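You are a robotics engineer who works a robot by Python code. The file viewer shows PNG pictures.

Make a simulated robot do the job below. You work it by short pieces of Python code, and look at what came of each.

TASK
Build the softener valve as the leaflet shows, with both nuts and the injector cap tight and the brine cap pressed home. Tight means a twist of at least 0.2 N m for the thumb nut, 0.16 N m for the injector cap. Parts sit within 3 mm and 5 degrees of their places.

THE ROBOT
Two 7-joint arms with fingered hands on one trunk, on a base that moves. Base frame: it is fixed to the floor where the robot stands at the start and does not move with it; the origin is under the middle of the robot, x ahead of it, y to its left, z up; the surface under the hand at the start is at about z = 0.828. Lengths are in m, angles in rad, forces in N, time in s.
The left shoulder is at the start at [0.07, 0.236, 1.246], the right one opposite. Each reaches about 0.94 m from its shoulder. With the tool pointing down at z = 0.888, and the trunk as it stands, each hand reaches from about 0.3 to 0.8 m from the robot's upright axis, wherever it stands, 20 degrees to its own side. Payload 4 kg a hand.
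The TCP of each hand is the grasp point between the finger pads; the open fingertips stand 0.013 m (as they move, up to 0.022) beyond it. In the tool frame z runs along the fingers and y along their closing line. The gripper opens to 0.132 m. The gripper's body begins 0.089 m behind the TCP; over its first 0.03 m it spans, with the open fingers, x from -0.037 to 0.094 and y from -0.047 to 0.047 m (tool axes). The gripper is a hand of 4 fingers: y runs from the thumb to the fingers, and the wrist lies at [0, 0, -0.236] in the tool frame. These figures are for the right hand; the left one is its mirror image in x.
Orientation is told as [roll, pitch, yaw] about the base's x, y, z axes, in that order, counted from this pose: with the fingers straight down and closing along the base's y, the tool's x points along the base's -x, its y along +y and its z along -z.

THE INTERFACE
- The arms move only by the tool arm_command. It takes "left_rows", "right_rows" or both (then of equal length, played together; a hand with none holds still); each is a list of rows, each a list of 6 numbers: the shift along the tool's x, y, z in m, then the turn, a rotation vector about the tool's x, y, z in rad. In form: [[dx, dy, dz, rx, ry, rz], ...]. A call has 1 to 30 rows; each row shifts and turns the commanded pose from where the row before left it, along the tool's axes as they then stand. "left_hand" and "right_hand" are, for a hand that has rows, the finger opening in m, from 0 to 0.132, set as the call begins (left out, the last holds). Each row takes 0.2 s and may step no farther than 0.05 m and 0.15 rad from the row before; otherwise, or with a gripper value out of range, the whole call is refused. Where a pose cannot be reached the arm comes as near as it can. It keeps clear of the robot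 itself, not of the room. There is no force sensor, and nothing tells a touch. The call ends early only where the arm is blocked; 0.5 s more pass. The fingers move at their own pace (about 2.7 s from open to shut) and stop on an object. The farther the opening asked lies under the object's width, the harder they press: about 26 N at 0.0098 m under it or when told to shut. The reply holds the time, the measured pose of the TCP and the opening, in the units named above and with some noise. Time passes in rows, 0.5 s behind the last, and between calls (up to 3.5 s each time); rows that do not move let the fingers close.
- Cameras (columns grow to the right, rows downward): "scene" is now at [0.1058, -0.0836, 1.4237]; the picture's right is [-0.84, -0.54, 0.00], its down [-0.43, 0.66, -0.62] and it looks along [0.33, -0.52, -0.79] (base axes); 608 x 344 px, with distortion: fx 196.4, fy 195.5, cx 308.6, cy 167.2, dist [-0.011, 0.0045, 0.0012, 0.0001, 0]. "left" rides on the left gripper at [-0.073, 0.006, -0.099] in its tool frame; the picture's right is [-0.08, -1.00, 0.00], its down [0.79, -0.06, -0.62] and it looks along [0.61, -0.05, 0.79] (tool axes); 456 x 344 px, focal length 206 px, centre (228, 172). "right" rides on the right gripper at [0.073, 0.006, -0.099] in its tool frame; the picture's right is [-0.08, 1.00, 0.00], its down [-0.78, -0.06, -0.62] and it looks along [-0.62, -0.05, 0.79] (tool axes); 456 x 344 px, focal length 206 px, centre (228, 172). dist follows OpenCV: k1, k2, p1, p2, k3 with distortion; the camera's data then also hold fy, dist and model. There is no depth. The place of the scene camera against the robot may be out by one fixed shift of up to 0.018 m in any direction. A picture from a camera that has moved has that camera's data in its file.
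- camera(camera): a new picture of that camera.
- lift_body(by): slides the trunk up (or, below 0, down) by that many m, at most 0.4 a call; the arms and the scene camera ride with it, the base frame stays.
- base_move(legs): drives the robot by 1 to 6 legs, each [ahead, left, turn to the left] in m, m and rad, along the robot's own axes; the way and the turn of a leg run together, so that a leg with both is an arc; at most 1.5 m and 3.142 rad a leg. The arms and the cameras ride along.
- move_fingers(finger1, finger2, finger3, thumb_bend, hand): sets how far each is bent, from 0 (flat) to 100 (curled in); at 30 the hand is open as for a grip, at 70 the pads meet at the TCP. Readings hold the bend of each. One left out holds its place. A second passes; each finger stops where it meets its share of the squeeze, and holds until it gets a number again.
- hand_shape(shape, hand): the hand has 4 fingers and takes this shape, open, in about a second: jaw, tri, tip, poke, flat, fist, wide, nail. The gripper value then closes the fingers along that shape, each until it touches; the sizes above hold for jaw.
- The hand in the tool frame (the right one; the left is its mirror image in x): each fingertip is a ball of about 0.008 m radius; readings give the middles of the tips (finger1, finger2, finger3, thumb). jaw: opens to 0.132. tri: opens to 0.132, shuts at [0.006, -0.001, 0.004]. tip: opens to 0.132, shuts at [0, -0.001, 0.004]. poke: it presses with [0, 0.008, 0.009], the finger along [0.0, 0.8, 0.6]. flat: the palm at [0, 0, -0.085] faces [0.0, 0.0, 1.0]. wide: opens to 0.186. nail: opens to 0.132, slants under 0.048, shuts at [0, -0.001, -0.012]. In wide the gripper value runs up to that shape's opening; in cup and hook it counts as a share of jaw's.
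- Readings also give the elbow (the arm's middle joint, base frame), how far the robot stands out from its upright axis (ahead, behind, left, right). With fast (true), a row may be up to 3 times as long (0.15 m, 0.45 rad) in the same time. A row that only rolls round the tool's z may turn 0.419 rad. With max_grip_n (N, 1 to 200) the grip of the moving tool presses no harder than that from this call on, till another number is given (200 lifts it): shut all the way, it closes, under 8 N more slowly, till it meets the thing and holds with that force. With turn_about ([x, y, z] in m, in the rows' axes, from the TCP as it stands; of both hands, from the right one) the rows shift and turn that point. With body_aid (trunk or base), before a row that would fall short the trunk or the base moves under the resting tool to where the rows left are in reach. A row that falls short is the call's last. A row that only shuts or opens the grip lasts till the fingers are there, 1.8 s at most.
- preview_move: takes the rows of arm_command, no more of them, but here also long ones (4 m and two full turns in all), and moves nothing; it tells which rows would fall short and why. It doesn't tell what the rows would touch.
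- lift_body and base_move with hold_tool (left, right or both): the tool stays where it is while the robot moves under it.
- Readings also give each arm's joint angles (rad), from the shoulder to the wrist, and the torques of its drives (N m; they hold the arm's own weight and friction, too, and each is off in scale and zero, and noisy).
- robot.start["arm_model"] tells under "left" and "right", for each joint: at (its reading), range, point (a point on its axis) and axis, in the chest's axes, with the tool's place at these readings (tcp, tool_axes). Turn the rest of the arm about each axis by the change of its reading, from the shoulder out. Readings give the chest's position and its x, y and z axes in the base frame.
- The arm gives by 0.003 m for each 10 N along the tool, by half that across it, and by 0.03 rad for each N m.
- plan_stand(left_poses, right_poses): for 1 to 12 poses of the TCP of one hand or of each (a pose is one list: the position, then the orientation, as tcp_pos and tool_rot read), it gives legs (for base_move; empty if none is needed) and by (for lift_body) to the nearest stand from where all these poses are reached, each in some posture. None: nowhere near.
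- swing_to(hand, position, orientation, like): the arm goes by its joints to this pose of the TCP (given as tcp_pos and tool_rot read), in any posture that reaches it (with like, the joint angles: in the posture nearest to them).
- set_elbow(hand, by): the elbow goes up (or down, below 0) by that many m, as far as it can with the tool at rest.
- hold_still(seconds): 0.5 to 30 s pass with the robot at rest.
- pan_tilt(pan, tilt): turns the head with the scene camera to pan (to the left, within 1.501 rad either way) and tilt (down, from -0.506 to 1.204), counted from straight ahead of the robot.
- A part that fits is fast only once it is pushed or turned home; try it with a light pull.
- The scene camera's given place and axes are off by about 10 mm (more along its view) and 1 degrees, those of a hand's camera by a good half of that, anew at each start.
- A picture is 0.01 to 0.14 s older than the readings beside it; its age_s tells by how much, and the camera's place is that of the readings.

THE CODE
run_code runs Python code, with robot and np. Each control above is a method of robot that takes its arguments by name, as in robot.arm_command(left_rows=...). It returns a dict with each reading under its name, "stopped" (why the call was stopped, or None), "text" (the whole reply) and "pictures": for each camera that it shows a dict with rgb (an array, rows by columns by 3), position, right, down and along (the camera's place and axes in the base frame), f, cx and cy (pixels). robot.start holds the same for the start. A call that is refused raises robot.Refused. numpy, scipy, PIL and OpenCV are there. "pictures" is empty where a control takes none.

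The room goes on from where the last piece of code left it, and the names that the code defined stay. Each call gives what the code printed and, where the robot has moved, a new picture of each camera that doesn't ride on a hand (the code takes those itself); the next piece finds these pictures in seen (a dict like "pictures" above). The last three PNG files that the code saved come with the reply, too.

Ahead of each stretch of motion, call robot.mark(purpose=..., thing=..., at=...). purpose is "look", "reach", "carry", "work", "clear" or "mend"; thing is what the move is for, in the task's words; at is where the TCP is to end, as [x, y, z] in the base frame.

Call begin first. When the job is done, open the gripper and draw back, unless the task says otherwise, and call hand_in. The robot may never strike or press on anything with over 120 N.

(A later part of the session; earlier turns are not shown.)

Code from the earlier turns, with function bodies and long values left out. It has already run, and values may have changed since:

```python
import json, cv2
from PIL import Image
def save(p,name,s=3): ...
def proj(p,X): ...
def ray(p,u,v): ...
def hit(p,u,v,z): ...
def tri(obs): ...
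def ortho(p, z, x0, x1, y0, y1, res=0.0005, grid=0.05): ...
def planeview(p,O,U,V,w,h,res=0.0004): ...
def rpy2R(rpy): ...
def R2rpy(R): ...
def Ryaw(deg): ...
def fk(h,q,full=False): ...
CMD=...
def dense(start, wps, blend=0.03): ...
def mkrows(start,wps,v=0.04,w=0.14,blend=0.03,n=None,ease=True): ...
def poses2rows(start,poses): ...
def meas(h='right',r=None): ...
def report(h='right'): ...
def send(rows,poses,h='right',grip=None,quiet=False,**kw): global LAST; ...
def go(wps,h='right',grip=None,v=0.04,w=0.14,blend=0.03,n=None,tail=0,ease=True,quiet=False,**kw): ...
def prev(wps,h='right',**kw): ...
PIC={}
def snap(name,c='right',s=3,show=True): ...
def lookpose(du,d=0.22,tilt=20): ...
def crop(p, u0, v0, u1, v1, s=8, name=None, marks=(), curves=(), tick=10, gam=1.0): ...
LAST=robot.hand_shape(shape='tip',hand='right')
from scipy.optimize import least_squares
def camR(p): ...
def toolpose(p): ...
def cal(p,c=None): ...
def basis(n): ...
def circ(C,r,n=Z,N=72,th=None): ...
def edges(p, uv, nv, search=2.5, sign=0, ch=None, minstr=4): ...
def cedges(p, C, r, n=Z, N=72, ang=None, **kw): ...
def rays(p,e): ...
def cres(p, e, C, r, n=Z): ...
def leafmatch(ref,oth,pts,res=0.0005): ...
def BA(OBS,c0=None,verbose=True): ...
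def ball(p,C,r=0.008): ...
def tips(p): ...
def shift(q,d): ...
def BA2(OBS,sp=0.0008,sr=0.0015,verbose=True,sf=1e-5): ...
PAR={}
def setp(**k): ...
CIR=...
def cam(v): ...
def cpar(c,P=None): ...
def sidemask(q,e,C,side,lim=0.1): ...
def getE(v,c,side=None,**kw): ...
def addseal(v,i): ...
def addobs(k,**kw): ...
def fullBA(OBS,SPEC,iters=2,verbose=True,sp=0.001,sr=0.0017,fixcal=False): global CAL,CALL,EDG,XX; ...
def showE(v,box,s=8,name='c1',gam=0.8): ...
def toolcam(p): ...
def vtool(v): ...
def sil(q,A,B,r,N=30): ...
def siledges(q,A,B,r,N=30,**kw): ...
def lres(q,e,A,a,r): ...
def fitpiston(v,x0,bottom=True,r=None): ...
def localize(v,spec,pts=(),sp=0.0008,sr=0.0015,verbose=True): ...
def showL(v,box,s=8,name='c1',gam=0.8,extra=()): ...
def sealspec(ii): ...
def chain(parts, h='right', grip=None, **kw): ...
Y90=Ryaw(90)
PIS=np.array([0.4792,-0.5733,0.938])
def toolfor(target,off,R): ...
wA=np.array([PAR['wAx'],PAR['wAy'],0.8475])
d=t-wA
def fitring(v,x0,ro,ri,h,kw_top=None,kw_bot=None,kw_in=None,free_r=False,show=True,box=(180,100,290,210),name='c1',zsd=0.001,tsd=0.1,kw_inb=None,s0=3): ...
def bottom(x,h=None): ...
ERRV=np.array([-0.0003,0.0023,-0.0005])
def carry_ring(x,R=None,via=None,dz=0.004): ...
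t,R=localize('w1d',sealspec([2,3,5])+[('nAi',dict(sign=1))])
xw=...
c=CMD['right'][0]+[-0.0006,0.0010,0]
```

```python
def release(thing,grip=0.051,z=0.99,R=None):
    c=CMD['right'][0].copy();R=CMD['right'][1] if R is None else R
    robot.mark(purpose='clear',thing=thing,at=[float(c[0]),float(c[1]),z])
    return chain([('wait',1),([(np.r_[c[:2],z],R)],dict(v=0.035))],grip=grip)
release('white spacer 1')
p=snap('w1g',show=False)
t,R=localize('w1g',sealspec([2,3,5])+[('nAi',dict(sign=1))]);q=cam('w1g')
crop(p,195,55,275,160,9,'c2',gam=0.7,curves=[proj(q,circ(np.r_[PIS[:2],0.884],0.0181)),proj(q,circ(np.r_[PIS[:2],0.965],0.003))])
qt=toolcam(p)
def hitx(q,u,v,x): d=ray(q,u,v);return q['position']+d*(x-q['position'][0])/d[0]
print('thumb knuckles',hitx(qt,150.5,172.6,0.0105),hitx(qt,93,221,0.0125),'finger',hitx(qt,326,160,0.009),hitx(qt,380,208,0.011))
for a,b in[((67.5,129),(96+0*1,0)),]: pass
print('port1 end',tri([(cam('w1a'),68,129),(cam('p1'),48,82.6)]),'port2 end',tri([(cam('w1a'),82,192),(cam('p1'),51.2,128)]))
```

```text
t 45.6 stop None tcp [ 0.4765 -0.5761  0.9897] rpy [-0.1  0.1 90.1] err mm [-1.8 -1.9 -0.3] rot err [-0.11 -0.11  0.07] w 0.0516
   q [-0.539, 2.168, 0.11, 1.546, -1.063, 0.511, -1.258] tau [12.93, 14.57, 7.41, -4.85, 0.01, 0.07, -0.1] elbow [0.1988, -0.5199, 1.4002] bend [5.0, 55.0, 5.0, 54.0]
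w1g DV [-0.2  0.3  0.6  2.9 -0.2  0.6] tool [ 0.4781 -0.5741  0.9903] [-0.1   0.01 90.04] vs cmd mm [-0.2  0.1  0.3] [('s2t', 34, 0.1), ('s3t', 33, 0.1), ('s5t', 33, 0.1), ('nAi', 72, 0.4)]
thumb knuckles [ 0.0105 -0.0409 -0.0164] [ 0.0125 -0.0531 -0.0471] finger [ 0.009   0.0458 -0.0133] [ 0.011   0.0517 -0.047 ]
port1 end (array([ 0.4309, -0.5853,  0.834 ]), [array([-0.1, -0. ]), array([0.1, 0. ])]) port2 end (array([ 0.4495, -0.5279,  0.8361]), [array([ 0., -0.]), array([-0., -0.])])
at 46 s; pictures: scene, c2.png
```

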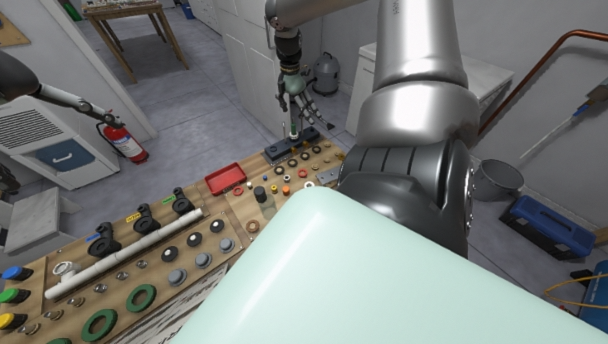

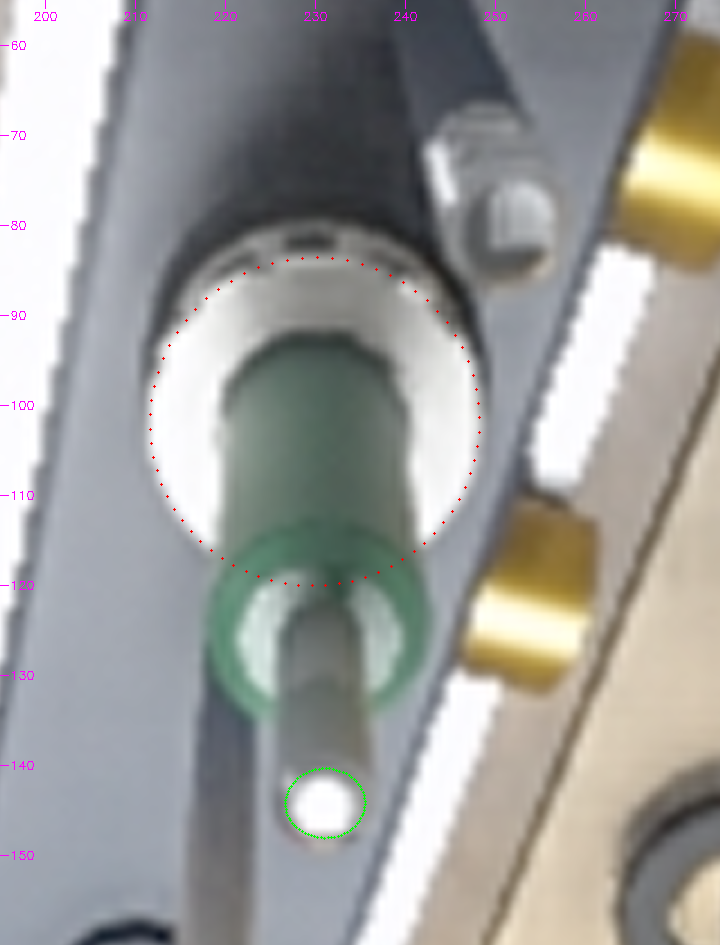

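```python
def mapcirc(name,x0,views,fix=(),**kw):
    # fit one level circle (x,y,z,r) from localized views; views: list of v or (v,kw)
    x=np.array(x0,float)
    for it in range(3):
        CIR[name]=tuple(float(v) for v in x);E=[]
        for v in views:
            v,k=(v,{}) if isinstance(v,str) else v
            e=getE(v,name,**{'search':[3,1.8,1.3][it],**kw,**k})
            if len(e)>3:E.append((v,e))
        sd=np.array([0.003,0.003,0.003,0.001]);sd[list(fix)]=1e-5
        r=least_squares(lambda y:np.concatenate([cres(cam(v),e,y[:3],y[3]) for v,e in E]+[(y-x0)/sd*0.3]),x,loss='soft_l1',f_scale=0.3,x_scale=0.001);x=r.x
    CIR[name]=tuple(float(v) for v in x)
    print(name,x,[(v,len(e),round(float(np.median(np.abs(cres(cam(v),e,x[:3],x[3])))),2)) for v,e in E])
    return x
def mosaic(views,C,circs,half=0.028,name='c1',size=330,gam=0.7):
    ims=[]
    for v in views:
        q=cam(v);c=proj(q,np.asarray(C));h=half*q['f']/((np.asarray(C)-q['position'])@q['along']);s=size/(2*h)
        im=crop(PIC[v],c[0]-h,c[1]-h,c[0]+h,c[1]+h,s,curves=[proj(q,circ(*cpar(k),N=48)) if isinstance(k,str) else proj(q,k) for k in circs],gam=gam)
        im=cv2.resize(im,(size,size));cv2.putText(im,v,(size-70,size-8),0,0.5,(255,255,0),1);ims.append(im)
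    while len(ims)%4 and len(ims)>4: ims.append(np.zeros_like(ims[0]))
    out=np.vstack([np.hstack(ims[i:i+4]) for i in range(0,len(ims),4)])
    if name: Image.fromarray(out).save(name+'.png')
    return out
RED=[1,-0.5,-0.5]
mapcirc('rAo',[0.3555,-0.4545,0.8435,0.018],['r0','p1','s1a','w1a','w1b'],side='far',ch=RED,sign=-1)
mapcirc('rAi',[*CIR['rAo'][:3],0.011],['r0','w1a','w1b'],side='near',ch=RED,sign=1,fix=(2,))
mapcirc('rBo',[0.5025,-0.268,0.8355,0.018],['r0','p4','p7','s1d','s1e','w1d','s1g'],side='far',ch=RED,sign=-1)
mapcirc('pg2o',[0.3355,-0.5111,0.835,0.0135],['p1','p4','p5','p7','s1a','s1d','w1a','w1b'],side='near',sign=-1)
mapcirc('pg2i',[0.3355,-0.5111,0.8375,0.0095],['p1','p4','p5','p7','s1a','s1d','w1a','w1b'],side='near',sign=-1)
mapcirc('port',[0.5115,-0.479,0.862,0.0115],['r0','p7','s1d','s1e','s1g','w1d','w1g','w1a'],side='near',sign=1)
a=mosaic(['r0','s1a','w1a','w1b'],CIR['rAo'][:3],['rAo','rAi'],name=None)
b=mosaic(['r0','p7','s1d','s1g'],CIR['rBo'][:3],['rBo'],name=None)
c=mosaic(['p5','s1d','w1a','w1b'],CIR['pg2o'][:3],['pg2o','pg2i'],name=None)
d=mosaic(['r0','p7','s1e','w1a'],CIR['port'][:3],['port'],name=None)
Image.fromarray(np.vstack([a,b,c,d])).save('c1.png')
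```

```text
rAo [ 0.3559 -0.4535  0.8448  0.0176] [('r0', 33, 0.11), ('p1', 15, 0.09), ('s1a', 34, 0.1), ('w1a', 34, 0.1), ('w1b', 34, 0.2)]
rAi [ 0.3555 -0.4547  0.8448  0.0098] [('r0', 33, 0.2), ('w1a', 34, 0.2), ('w1b', 34, 0.19)]
rBo [ 0.5027 -0.2683  0.8367  0.0172] [('r0', 34, 0.1), ('p4', 34, 0.11), ('p7', 34, 0.1), ('s1d', 33, 0.2), ('s1e', 31, 0.1), ('w1d', 34, 0.1), ('s1g', 34, 0.1)]
pg2o [ 0.3357 -0.511   0.8349  0.0134] [('p1', 34, 0.1), ('p4', 33, 0.1), ('p5', 34, 0.1), ('p7', 33, 0.1), ('s1a', 33, 0.1), ('s1d', 34, 0.15), ('w1a', 33, 0.1), ('w1b', 33, 0.19)]
pg2i [ 0.3356 -0.5108  0.8371  0.0081] [('p1', 34, 0.25), ('p4', 33, 0.1), ('p5', 34, 0.1), ('p7', 34, 0.2), ('s1a', 33, 0.1), ('s1d', 34, 0.1), ('w1a', 33, 0.11), ('w1b', 33, 0.3)]
port [ 0.5091 -0.4787  0.8655  0.0147] [('r0', 34, 0.16), ('p7', 14, 0.33), ('s1d', 14, 0.58), ('s1e', 17, 0.33), ('s1g', 14, 0.27), ('w1d', 10, 0.3), ('w1g', 19, 0.62), ('w1a', 23, 0.51)]
at 46 s; pictures: c1.png
```

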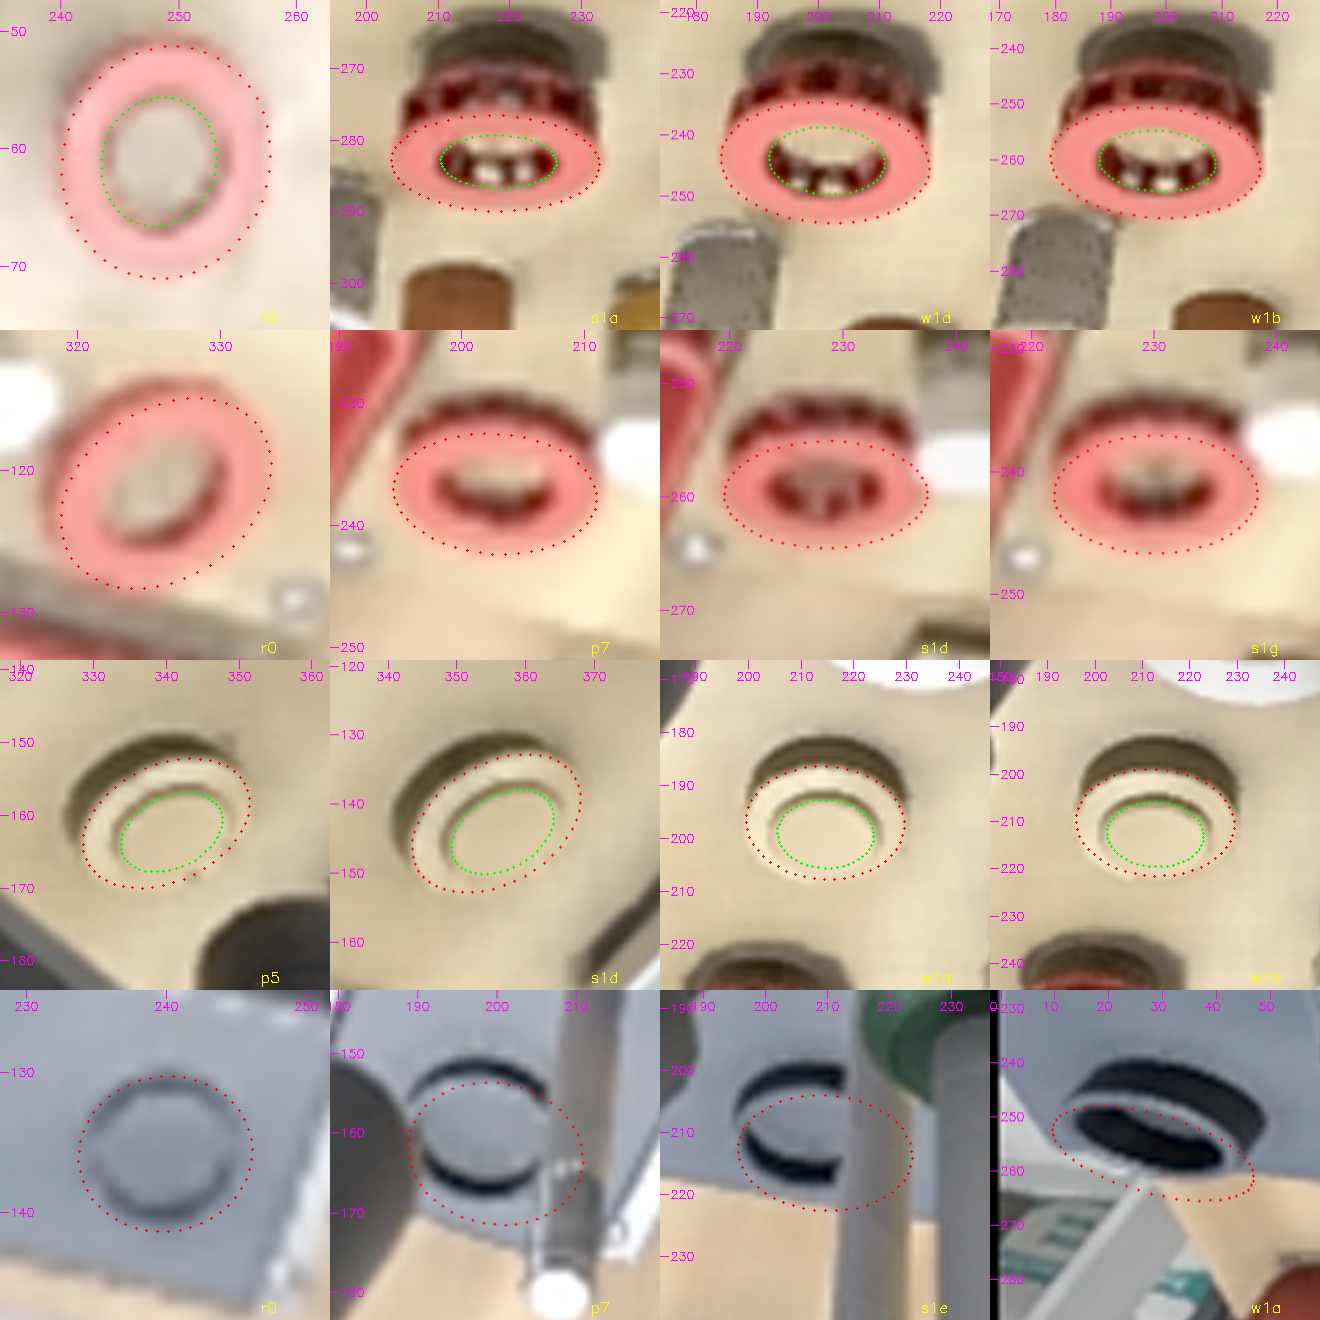

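```python
ERRP=np.array([0.0012,0.001,0.0])
PG2=[('pg2o',dict(side='near',sign=-1)),('pg2i',dict(side='near',sign=-1))]
RA=[('rAo',dict(side='far',ch=RED,sign=-1))];RB=[('rBo',dict(side='far',ch=RED,sign=-1))]
NA=[('nAi',dict(sign=1))]
def approach(name,thing,g,spec,R=None,via=(),hover=0.02,grip=None,box=(140,70,320,260)):
    R=Y90 if R is None else R
    robot.mark(purpose='reach',thing=thing,at=[float(v) for v in g])
    go(list(via)+[(g-ERRP+[0,0,hover+0.04],R),(g-ERRP+[0,0,hover],R)],grip=grip)
    snap(name+'a',show=False);t,_=localize(name+'a',spec);print('hover off',np.round((t-g)*1e3,1))
    showL(name+'a',box,5,'c1');return t
def descend(name,g,t,spec,box=(140,70,320,260)):
    go([(CMD['right'][0]+(g-t),CMD['right'][1])],v=0.012)
    snap(name+'b',show=False);t,_=localize(name+'b',spec);print('grasp off',np.round((t-g)*1e3,1))
    showL(name+'b',box,5,'c2');return t
def pinch(name,thing,at,grip,force=8,lift=0.025,corr=None):
    R=CMD['right'][1]
    if corr is not None: go([(CMD['right'][0]+corr,R)],quiet=True)
    c=CMD['right'][0].copy()
    robot.mark(purpose='carry',thing=thing,at=[float(v) for v in at])
    chain([('wait',2),([(c+[0,0,lift],R)],dict(v=0.012))],grip=grip,max_grip_n=force)
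    snap(name+'c',show=False);print(LAST['right_fingertips'])
def fitseal(v,x0=[0,0,0.0025,0,0],**k): return fitring(v,x0,0.0196,0.0109,0.0036,dict(sign=1),dict(sign=1),dict(sign=-1),**k)
g=np.array([PAR['s2x'],PAR['s2y'],0.8425]);spec=sealspec([2,3,4])+PG2+RA
t=approach('s2','seal 2',g,spec,via=[(np.array([0.405,-0.583,0.988]),Y90)])
t=descend('s2',g,t,spec)
```

```text
t 47.3 stop None tcp [ 0.3784 -0.59    0.8634] rpy [ 0.   0.1 90.1] err mm [1.8 0.5 0.9] rot err [-0.11 -0.    0.07] w 0.0516
   q [-0.314, 1.841, -0.201, 1.73, -1.012, 0.171, -1.346] tau [9.24, 17.09, 7.61, -1.85, 0.02, -0.01, -0.1] elbow [0.1292, -0.5743, 1.3222] bend [5.0, 55.0, 5.0, 54.0]
s2a DV [-0.2  0.3 -1.3 -0.3 -0.  -0.5] tool [ 0.3778 -0.5892  0.8624] [-0.05 -0.03 89.97] vs cmd mm [ 1.2  1.2 -0.1] [('s2t', 34, 0.1), ('s3t', 33, 0.1), ('s4t', 23, 0.1), ('pg2o', 33, 0.1), ('pg2i', 33, 0.2), ('rAo', 34, 0.1)]
hover off [ 0.   0.2 19.9]
t 48.2 stop None tcp [ 0.3757 -0.5904  0.8442] rpy [-0.2  0.2 90. ] err mm [-0.9  0.3  1.6] rot err [-0.17 -0.23  0.01] w 0.0504
   q [-0.403, 1.815, -0.145, 1.712, -0.984, 0.145, -1.353] tau [9.29, 16.12, 7.98, -1.99, 0.59, -0.37, -0.13] elbow [0.1301, -0.5722, 1.3072] bend [5.0, 55.0, 5.0, 55.0]
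s2b DV [ 1.3  1.2  0.4  0.5 -0.6 -1. ] tool [ 0.377  -0.5882  0.8444] [-0.23  0.05 90.01] vs cmd mm [0.4 2.5 1.9] [('s2t', 34, 0.1), ('s3t', 27, 0.1), ('s4t', 20, 0.1), ('pg2o', 33, 0.2), ('pg2i', 33, 0.3), ('rAo', 33, 0.1)]
grasp off [-0.8  1.2  1.9]
at 48 s; pictures: scene, c1.png, c2.png
```

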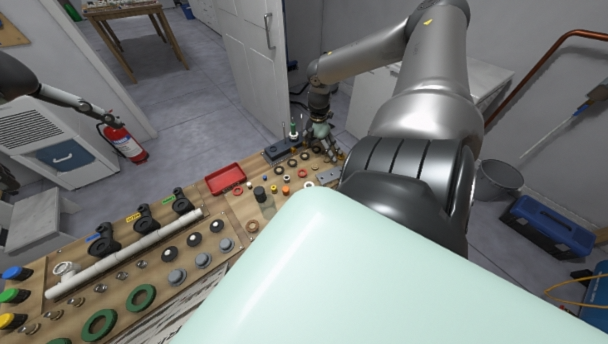

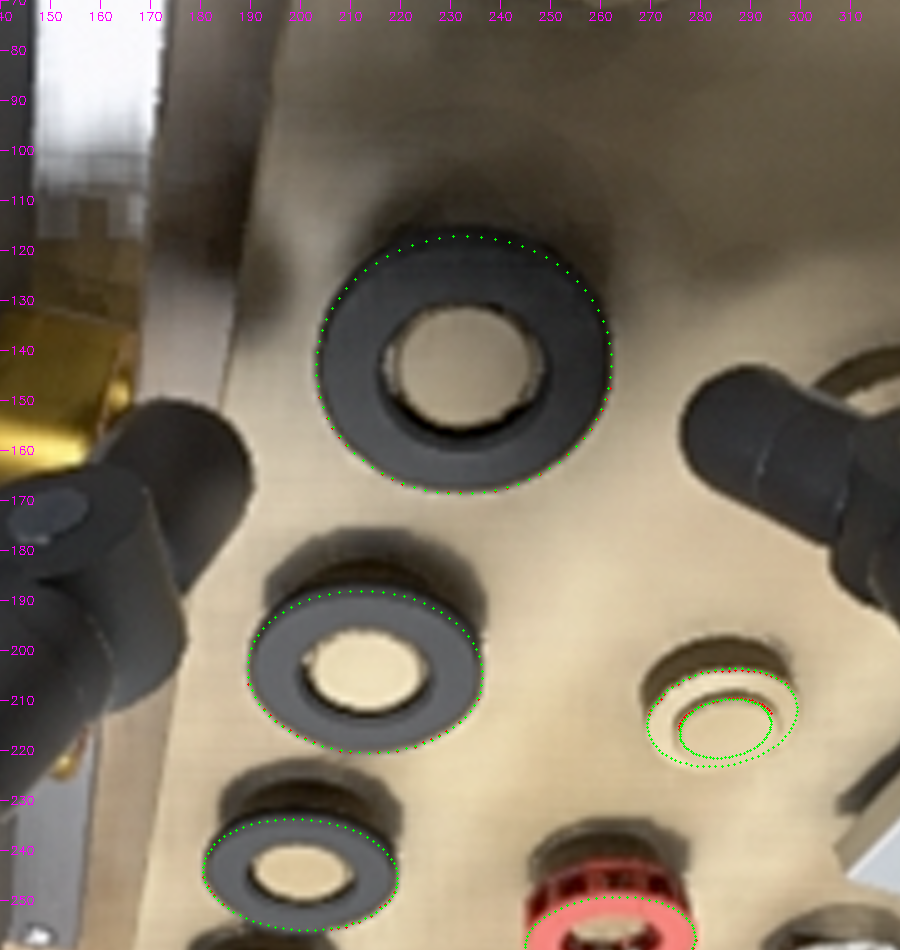

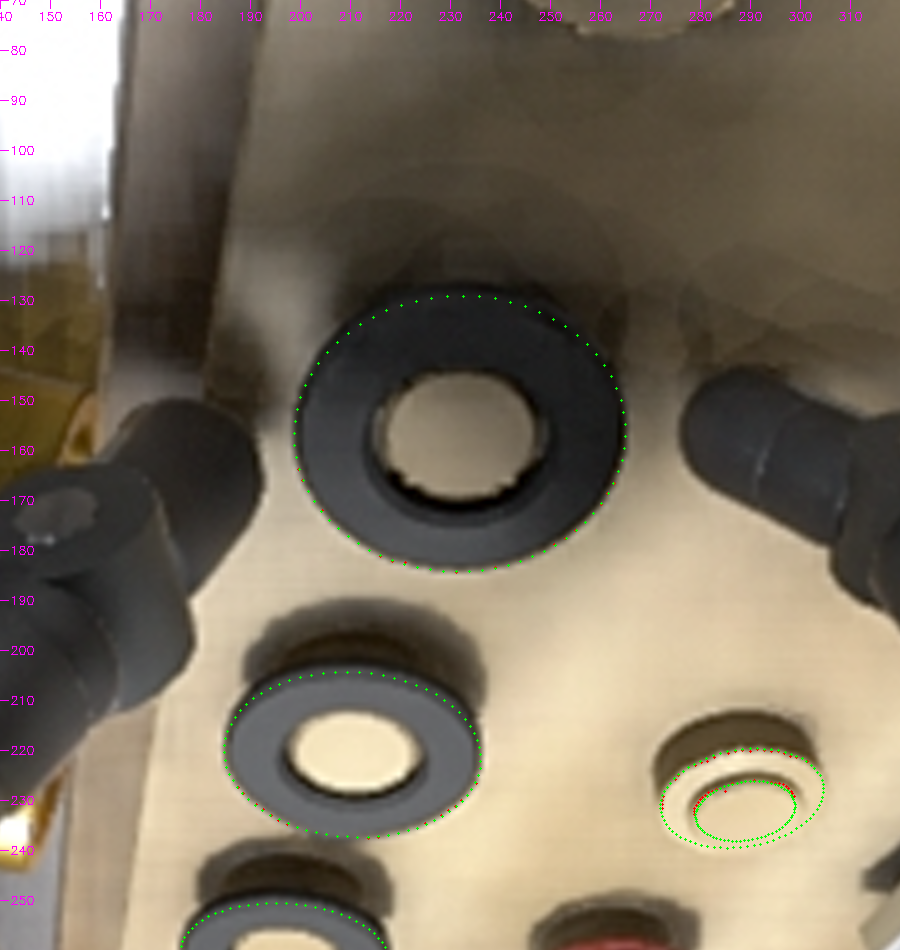

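```python
c=CMD['right'][0]+[0,-0.0008,-0.0008]
robot.mark(purpose='carry',thing='seal 2',at=[0.479,-0.5733,0.891])
chain([([(c,Y90)],),('wait',5),([(c+[0,0,0.025],Y90)],dict(v=0.012))],grip=0.028,max_grip_n=7)
snap('s2c',show=False);print(LAST['right_fingertips'])
xs=fitseal('s2c')
```

```text
t 50.6 stop None tcp [ 0.3759 -0.592   0.8677] rpy [-0.1  0.2 90. ] err mm [-0.7 -0.5  0.9] rot err [-0.17 -0.11  0.01] w 0.0359
   q [-0.272, 1.843, -0.222, 1.733, -1.031, 0.175, -1.351] tau [8.18, 17.36, 7.93, -2.64, -0.18, 0.05, -0.07] elbow [0.1253, -0.5713, 1.3175] bend [21.0, 60.0, 18.0, 59.0]
[[0.0236, 0.0839, 0.0011], [-0.0001, 0.0252, 0.0054], [-0.0229, 0.0856, -0.0001], [0.0001, -0.0266, 0.0025]]
s2c held top [ 0.4  -0.79  0.05] tilt deg [-0.  -4.5] ro,ri,h [19.63 10.92  3.57] n [23, 24, 30, 0] med 0.2
at 51 s; pictures: scene, c1.png
```

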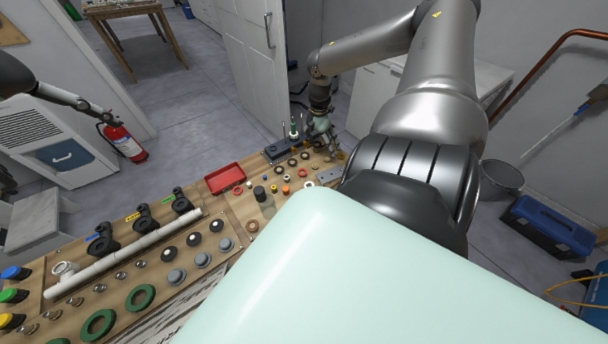

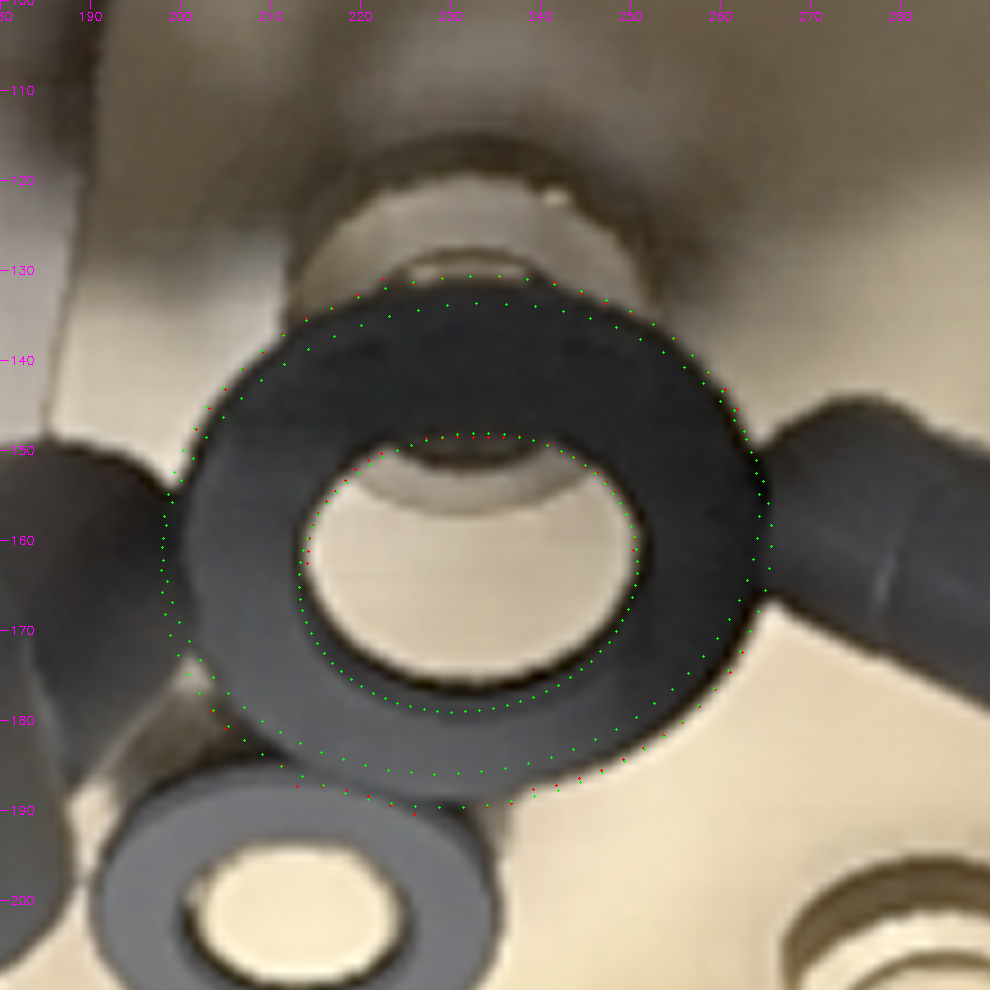

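```python
ERRV=np.array([0.0,0.0018,-0.0007])
carry_ring(xs,via=[0.40,-0.585])
p=snap('s2d',show=False)
VSPEC=sealspec([3,5])+PG2+RB
t,R=localize('s2d',VSPEC)
def fitseal2(v,x): return fitring(v,x,0.0196,0.0109,0.0036,dict(ang=[(20,70),(120,160)],sign=1),dict(sign=1),dict(sign=-1,ang=[(185,230),(310,355)]),kw_inb=dict(sign=-1,ang=[(20,60),(120,160)]),box=(190,90,280,210))
xs=fitseal2('s2d',xs)
print('ring bottom',(t+R@bottom(xs)-PIS)*1e3)
def showrod(v,name='c2',z=None):
    q=cam(v);cs=[proj(q,circ(np.r_[PIS[:2],0.965],0.003)),proj(q,circ([0.4646,-0.613,0.9645],0.003)),proj(q,circ([0.4929,-0.5333,0.9645],0.003))]
    if z: cs.append(proj(q,circ(np.r_[PIS[:2],z[0]],z[1])))
    crop(PIC[v],190,40,290,250,5,name,gam=0.7,curves=cs)
showrod('s2d',z=(0.884,0.0181))
```

```text
t 52.7 stop None tcp [ 0.4783 -0.5742  0.9475] rpy [ 0.1  0.1 90. ] err mm [0.2 0.5 1.2] rot err [-0.11  0.06  0.01] w 0.0359
   q [-0.639, 2.135, 0.147, 1.539, -1.007, 0.456, -1.239] tau [14.18, 12.6, 6.96, -3.88, -0.03, -0.02, -0.06] elbow [0.2085, -0.5261, 1.3809] bend [26.0, 60.0, 25.0, 59.0]
s2d DV [ 0.7  0.2 -0.3  0.9 -1.2 -0.2] tool [ 0.4788 -0.5737  0.9475] [-0.09  0.08 90.07] vs cmd mm [0.7 1.  1.1] [('s3t', 33, 0.1), ('s5t', 33, 0.1), ('pg2o', 34, 0.1), ('pg2i', 34, 0.1), ('rBo', 34, 0.09)]
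s2d held top [-0.03 -0.64  1.24] tilt deg [-0.  -0.9] ro,ri,h [19.57 10.91  3.54] n [17, 25, 15, 13] med 0.13
ring bottom [ 0.3279 -0.4004  4.6735]
at 53 s; pictures: scene, c1.png, c2.png
```

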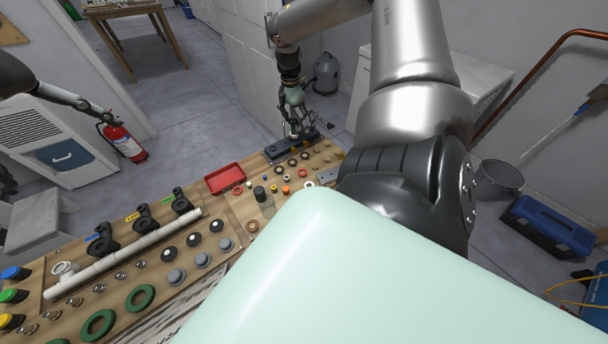

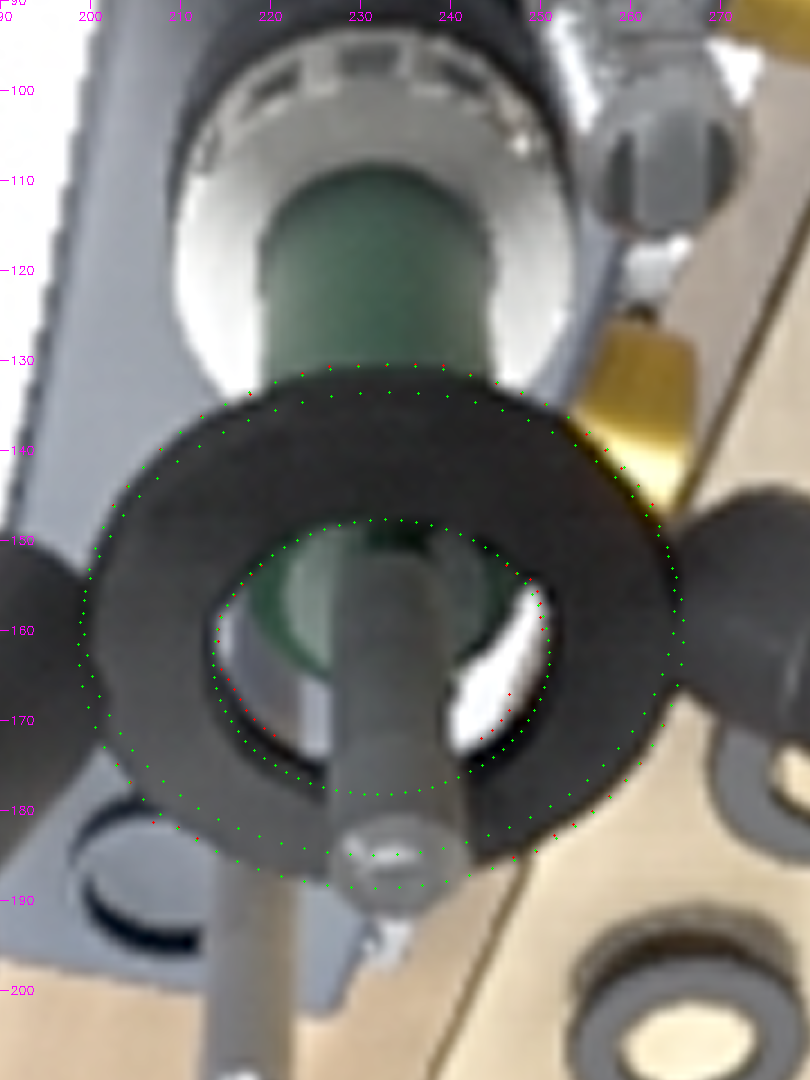

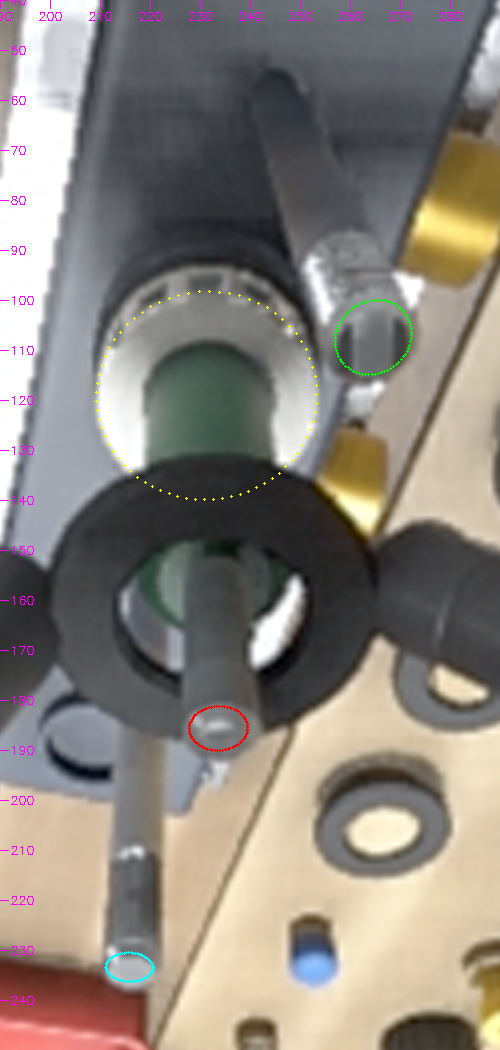

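```python
def slide(t,R,x,ztop,drift=(0,0.0005)):
    b=t+R@bottom(x);c=CMD['right'][0]+np.r_[PIS[:2]-b[:2]-np.array(drift),0];RR=CMD['right'][1]
    go([(c+[0,0,-0.003],RR),(c+[0,0,ztop-b[2]],RR)],v=0.012,blend=0)
slide(t,R,xs,0.8850)
p=snap('s2e',show=False)
release('seal 2')
p=snap('s2g',show=False)
t,R=localize('s2g',VSPEC+NA);q=cam('s2g')
Image.fromarray(np.hstack([crop(PIC['s2e'],190,100,280,205,6,gam=0.7),crop(p,190,55,280,160,6,gam=0.7,curves=[proj(q,circ(np.r_[PIS[:2],0.889],0.0195)),proj(q,circ(np.r_[PIS[:2],0.965],0.003))])])).save('c1.png')
crop(PIC['w1a'],225,120,375,300,6,'c2');crop(PIC['s2a'],280,170,420,344,6,'c3')
```

```text
t 54.2 stop None tcp [ 0.4794 -0.5742  0.8911] rpy [-0.1  0.2 90. ] err mm [1.6 0.6 2.5] rot err [-0.23 -0.06  0.01] w 0.0358
   q [-0.799, 2.119, 0.182, 1.518, -0.888, 0.4, -1.201] tau [11.96, 10.66, 6.38, -3.22, 0.13, 0.27, -0.06] elbow [0.2247, -0.527, 1.3541] bend [26.0, 60.0, 25.0, 59.0]
t 56.7 stop None tcp [ 0.4791 -0.576   0.9927] rpy [-0.1  0.1 90. ] err mm [ 1.3 -1.2  2.7] rot err [-0.11 -0.06  0.01] w 0.0513
   q [-0.539, 2.162, 0.131, 1.538, -1.087, 0.51, -1.269] tau [12.22, 13.97, 7.3, -4.31, -0.12, 0.11, -0.07] elbow [0.1992, -0.5252, 1.3974] bend [1.0, 55.0, 5.0, 54.0]
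s2g DV [ 1.  -0.6  0.3  0.1 -0.6  0.6] tool [ 0.48   -0.5739  0.9917] [-0.1   0.03 90.11] vs cmd mm [2.2 0.9 1.7] [('s3t', 34, 0.1), ('s5t', 33, 0.1), ('pg2o', 34, 0.1), ('pg2i', 34, 0.2), ('rBo', 34, 0.1), ('nAi', 72, 0.2)]
at 57 s; pictures: scene, c1.png, c2.png, c3.png
```

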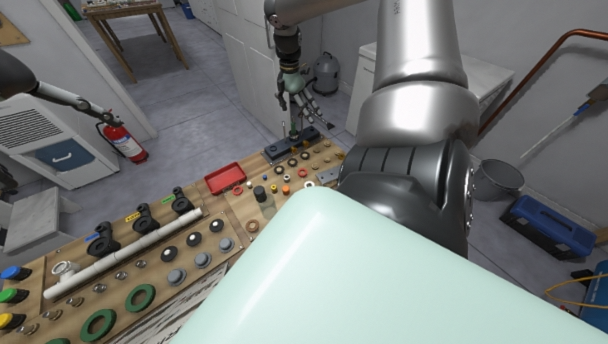

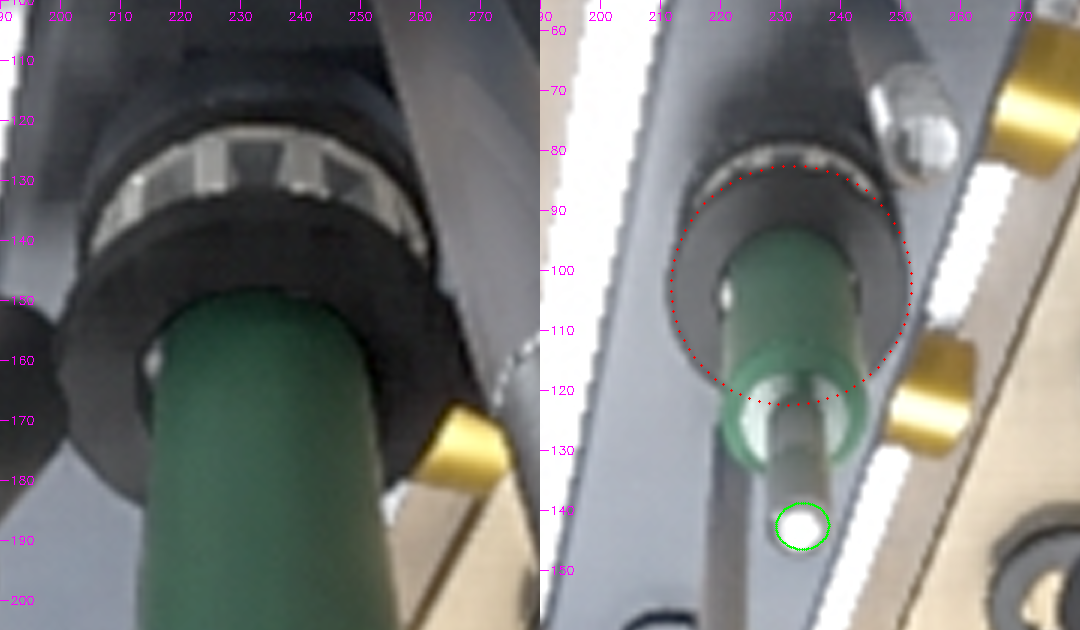

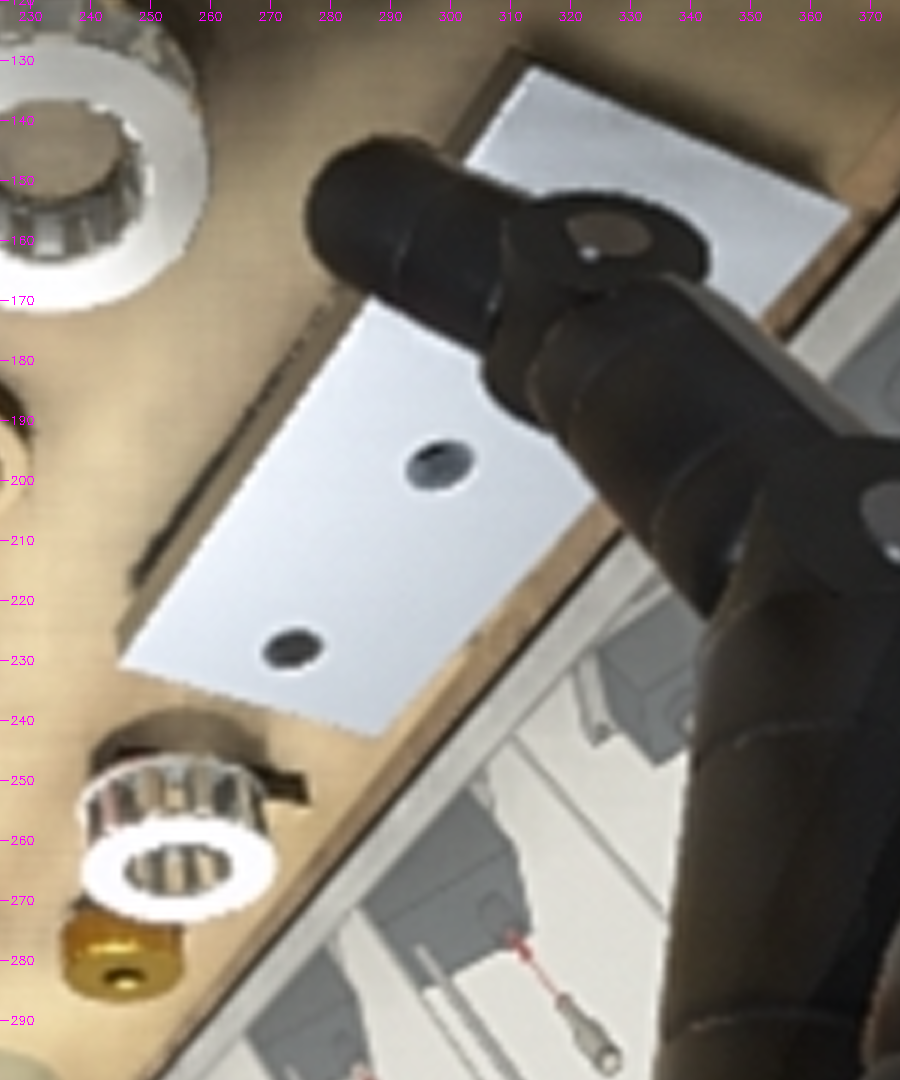

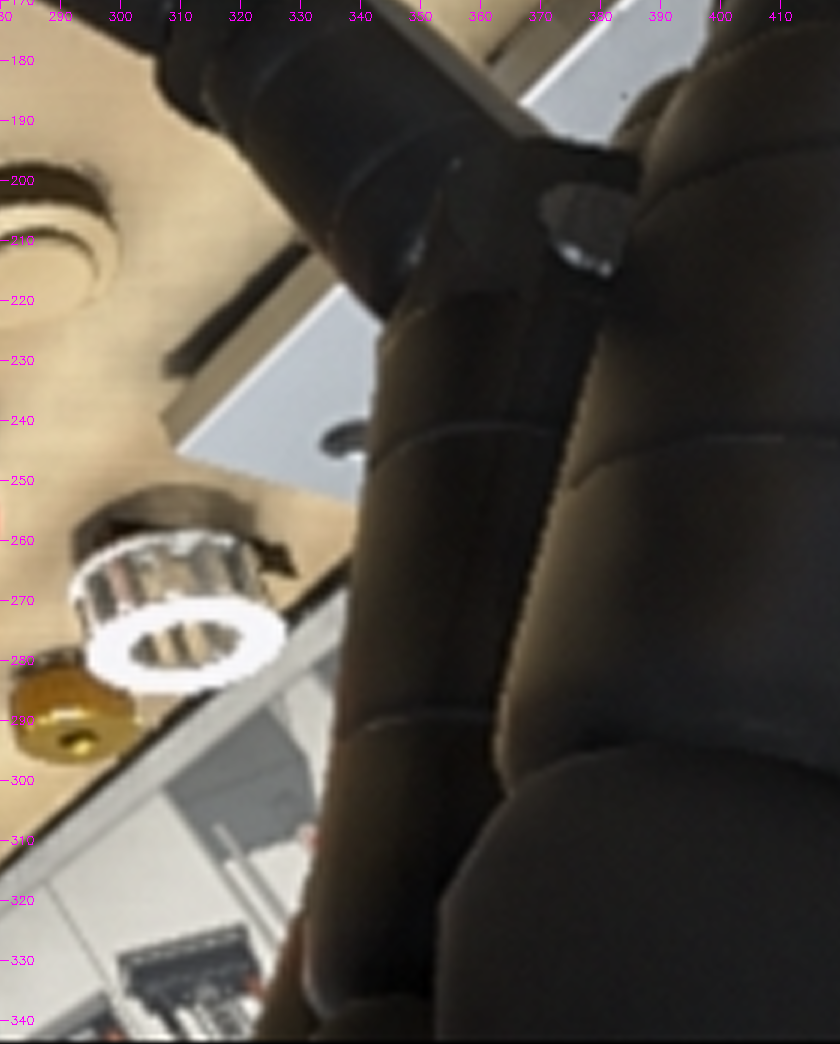

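```python
print('c front-left',tri([(cam('w1a'),245,231),(cam('r0'),239.3,34.8),(cam('s2a'),309,245.3),(cam('s1a'),258.3,276)]))
print('c front-right',tri([(cam('w1a'),314,131),(cam('p1'),200.3,109.8),(cam('r0'),181.5,4.5)]))
print('c back-right',tri([(cam('w1a'),366.8,155.3),(cam('p1'),232.8,130.3)]))
print('c back-left',tri([(cam('w1a'),287.6,243),(cam('p1'),192.8,187.6),(cam('s1a'),287,288)]))
mapcirc('plH0',[0.2622,-0.5095,0.839,0.0048],['r0','p1','p2','p7','s1a','w1a','w1b'],sign=1)
x=hit(cam('w1a'),273.6,228,0.839);mapcirc('plH2',[*x,0.0048],['r0','p2','p7','s1a','w1a','w1b'],sign=1)
x=hit(cam('p1'),211,129,0.839);mapcirc('plH1',[*x,0.0048],['p1','p2','p7','s1a'],sign=1)
x=tri([(cam('r0'),269.7,25.7),(cam('w1a'),254.7,265),(cam('s2a'),311,277.5)])[0];print(x)
mapcirc('wBo',[*x,0.0183],['r0','p2','s1a','w1a','w1b','s2a','s2b','leafA'],side='far',sign=-1)
mapcirc('wBi',[*CIR['wBo'][:3],0.0105],['r0','p2','s1a','w1a','w1b','s2a','s2b'],sign=1)
a=mosaic(['r0','p2','s1a','w1a','w1b','s2a','s2b','leafA'],CIR['wBo'][:3],['wBo','wBi'],name='c1',half=0.035)
```

```text
c front-left (array([ 0.3098, -0.4707,  0.8423]), [array([ 0.2, -0.4]), array([-0.1, -0.4]), array([-0.3, -0.2]), array([-0.4,  0.6])])
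c front-right (array([ 0.2578, -0.5703,  0.8342]), [array([ 0.2, -0.2]), array([-0.4, -0.1]), array([ 0.1, -0.3])])
c back-right (array([ 0.2145, -0.5469,  0.8351]), [array([ 0.1, -0.2]), array([-0. ,  0.1])])
c back-left (array([ 0.2667, -0.4462,  0.8423]), [array([-0.5,  0. ]), array([-0.2,  0.3]), array([ 0.7, -0.4])])
plH0 [ 0.2622 -0.5095  0.8392  0.0047] [('r0', 60, 0.1), ('p1', 72, 0.19), ('p2', 56, 0.11), ('p7', 72, 0.17), ('s1a', 72, 0.22), ('w1a', 72, 0.19), ('w1b', 72, 0.42)]
plH2 [ 0.2818 -0.4725  0.8424  0.0046] [('r0', 72, 0.11), ('p2', 72, 0.1), ('p7', 72, 0.2), ('s1a', 72, 0.25), ('w1a', 72, 0.2), ('w1b', 72, 0.31)]
plH1 [ 0.2426 -0.5463  0.8355  0.0046] [('p1', 72, 0.2), ('p2', 72, 0.1), ('p7', 72, 0.21), ('s1a', 72, 0.29)]
[ 0.3006 -0.4155  0.8483]
wBo [ 0.3008 -0.416   0.8492  0.0181] [('r0', 34, 0.09), ('p2', 33, 0.2), ('s1a', 33, 0.21), ('w1a', 34, 0.19), ('w1b', 34, 0.16), ('s2a', 33, 0.19), ('s2b', 33, 0.19), ('leafA', 20, 0.21)]
wBi [ 0.3008 -0.4161  0.8488  0.0098] [('r0', 72, 0.2), ('p2', 72, 0.19), ('s1a', 72, 0.21), ('w1a', 72, 0.19), ('w1b', 70, 0.21), ('s2a', 72, 0.19), ('s2b', 72, 0.2)]
at 57 s; pictures: c1.png
```

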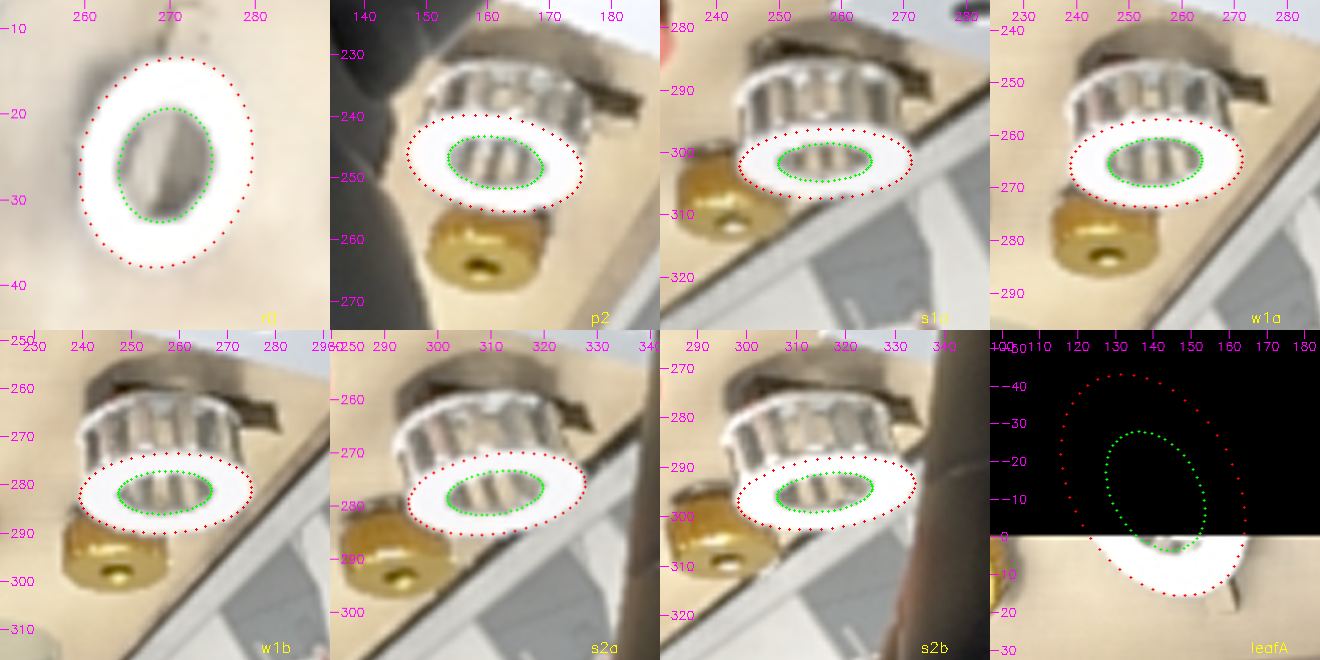

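```python
WB=[('wBo',dict(side='far',sign=-1)),('wBi',dict(sign=1))]
Y95=Ryaw(95)
ERRP=np.array([0.0012,0.001,0.0005])
g=np.r_[CIR['rAo'][:2],0.8445];spec=sealspec([3,4,5])+PG2+RA
t=approach('r1','red spacer 1',g,spec,R=Y95,via=[(np.array([0.415,-0.545,0.992]),Y90)],grip=0.048)
t=descend('r1',g-[0,0,0.0008],t,spec)
save(PIC['r1b'],'c3.png')
```

```text
t 58.8 stop None tcp [ 0.3544 -0.4517  0.8648] rpy [ 0.1  0.2 94.9] err mm [-0.3  2.8  0.8] rot err [-0.24  0.09 -0.12] w 0.0486
   q [-0.414, 1.852, -0.019, 2.143, -1.061, -0.019, -1.03] tau [8.96, 13.35, 7.37, -0.19, -0.18, 0.05, -0.17] elbow [0.1385, -0.5686, 1.3181] bend [0.0, 56.0, 1.0, 55.0]
r1a DV [-0.1  0.9 -0.1  0.7  2.5 -2. ] tool [ 0.3553 -0.452   0.8632] [ 0.21  0.21 94.77] vs cmd mm [ 0.6  2.5 -0.8] [('s3t', 9, 0.1), ('s4t', 34, 0.15), ('s5t', 17, 0.1), ('pg2o', 34, 0.39), ('pg2i', 34, 0.3), ('rAo', 34, 0.2)]
hover off [-0.6  1.5 18.7]
t 59.6 stop None tcp [ 0.3561 -0.4552  0.8452] rpy [ 0.1  0.2 94.9] err mm [0.8 0.9 0.7] rot err [-0.24  0.09 -0.12] w 0.0486
   q [-0.525, 1.854, 0.03, 2.11, -1.012, -0.044, -1.047] tau [9.27, 12.53, 7.16, -0.29, -0.12, -0.04, -0.15] elbow [0.1467, -0.5691, 1.3149] bend [0.0, 56.0, 1.0, 55.0]
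r1b DV [-0.9  1.   0.4  1.1  1.6 -2.5] tool [ 0.3563 -0.4537  0.8453] [ 0.17  0.11 94.8 ] vs cmd mm [1.  2.4 0.8] [('s3t', 11, 0.14), ('s4t', 33, 0.2), ('s5t', 11, 0.32), ('pg2o', 34, 0.38), ('pg2i', 30, 0.37), ('rAo', 33, 0.28)]
grasp off [ 0.4 -0.2  1.6]
at 60 s; pictures: scene, c1.png, c2.png, c3.png
```

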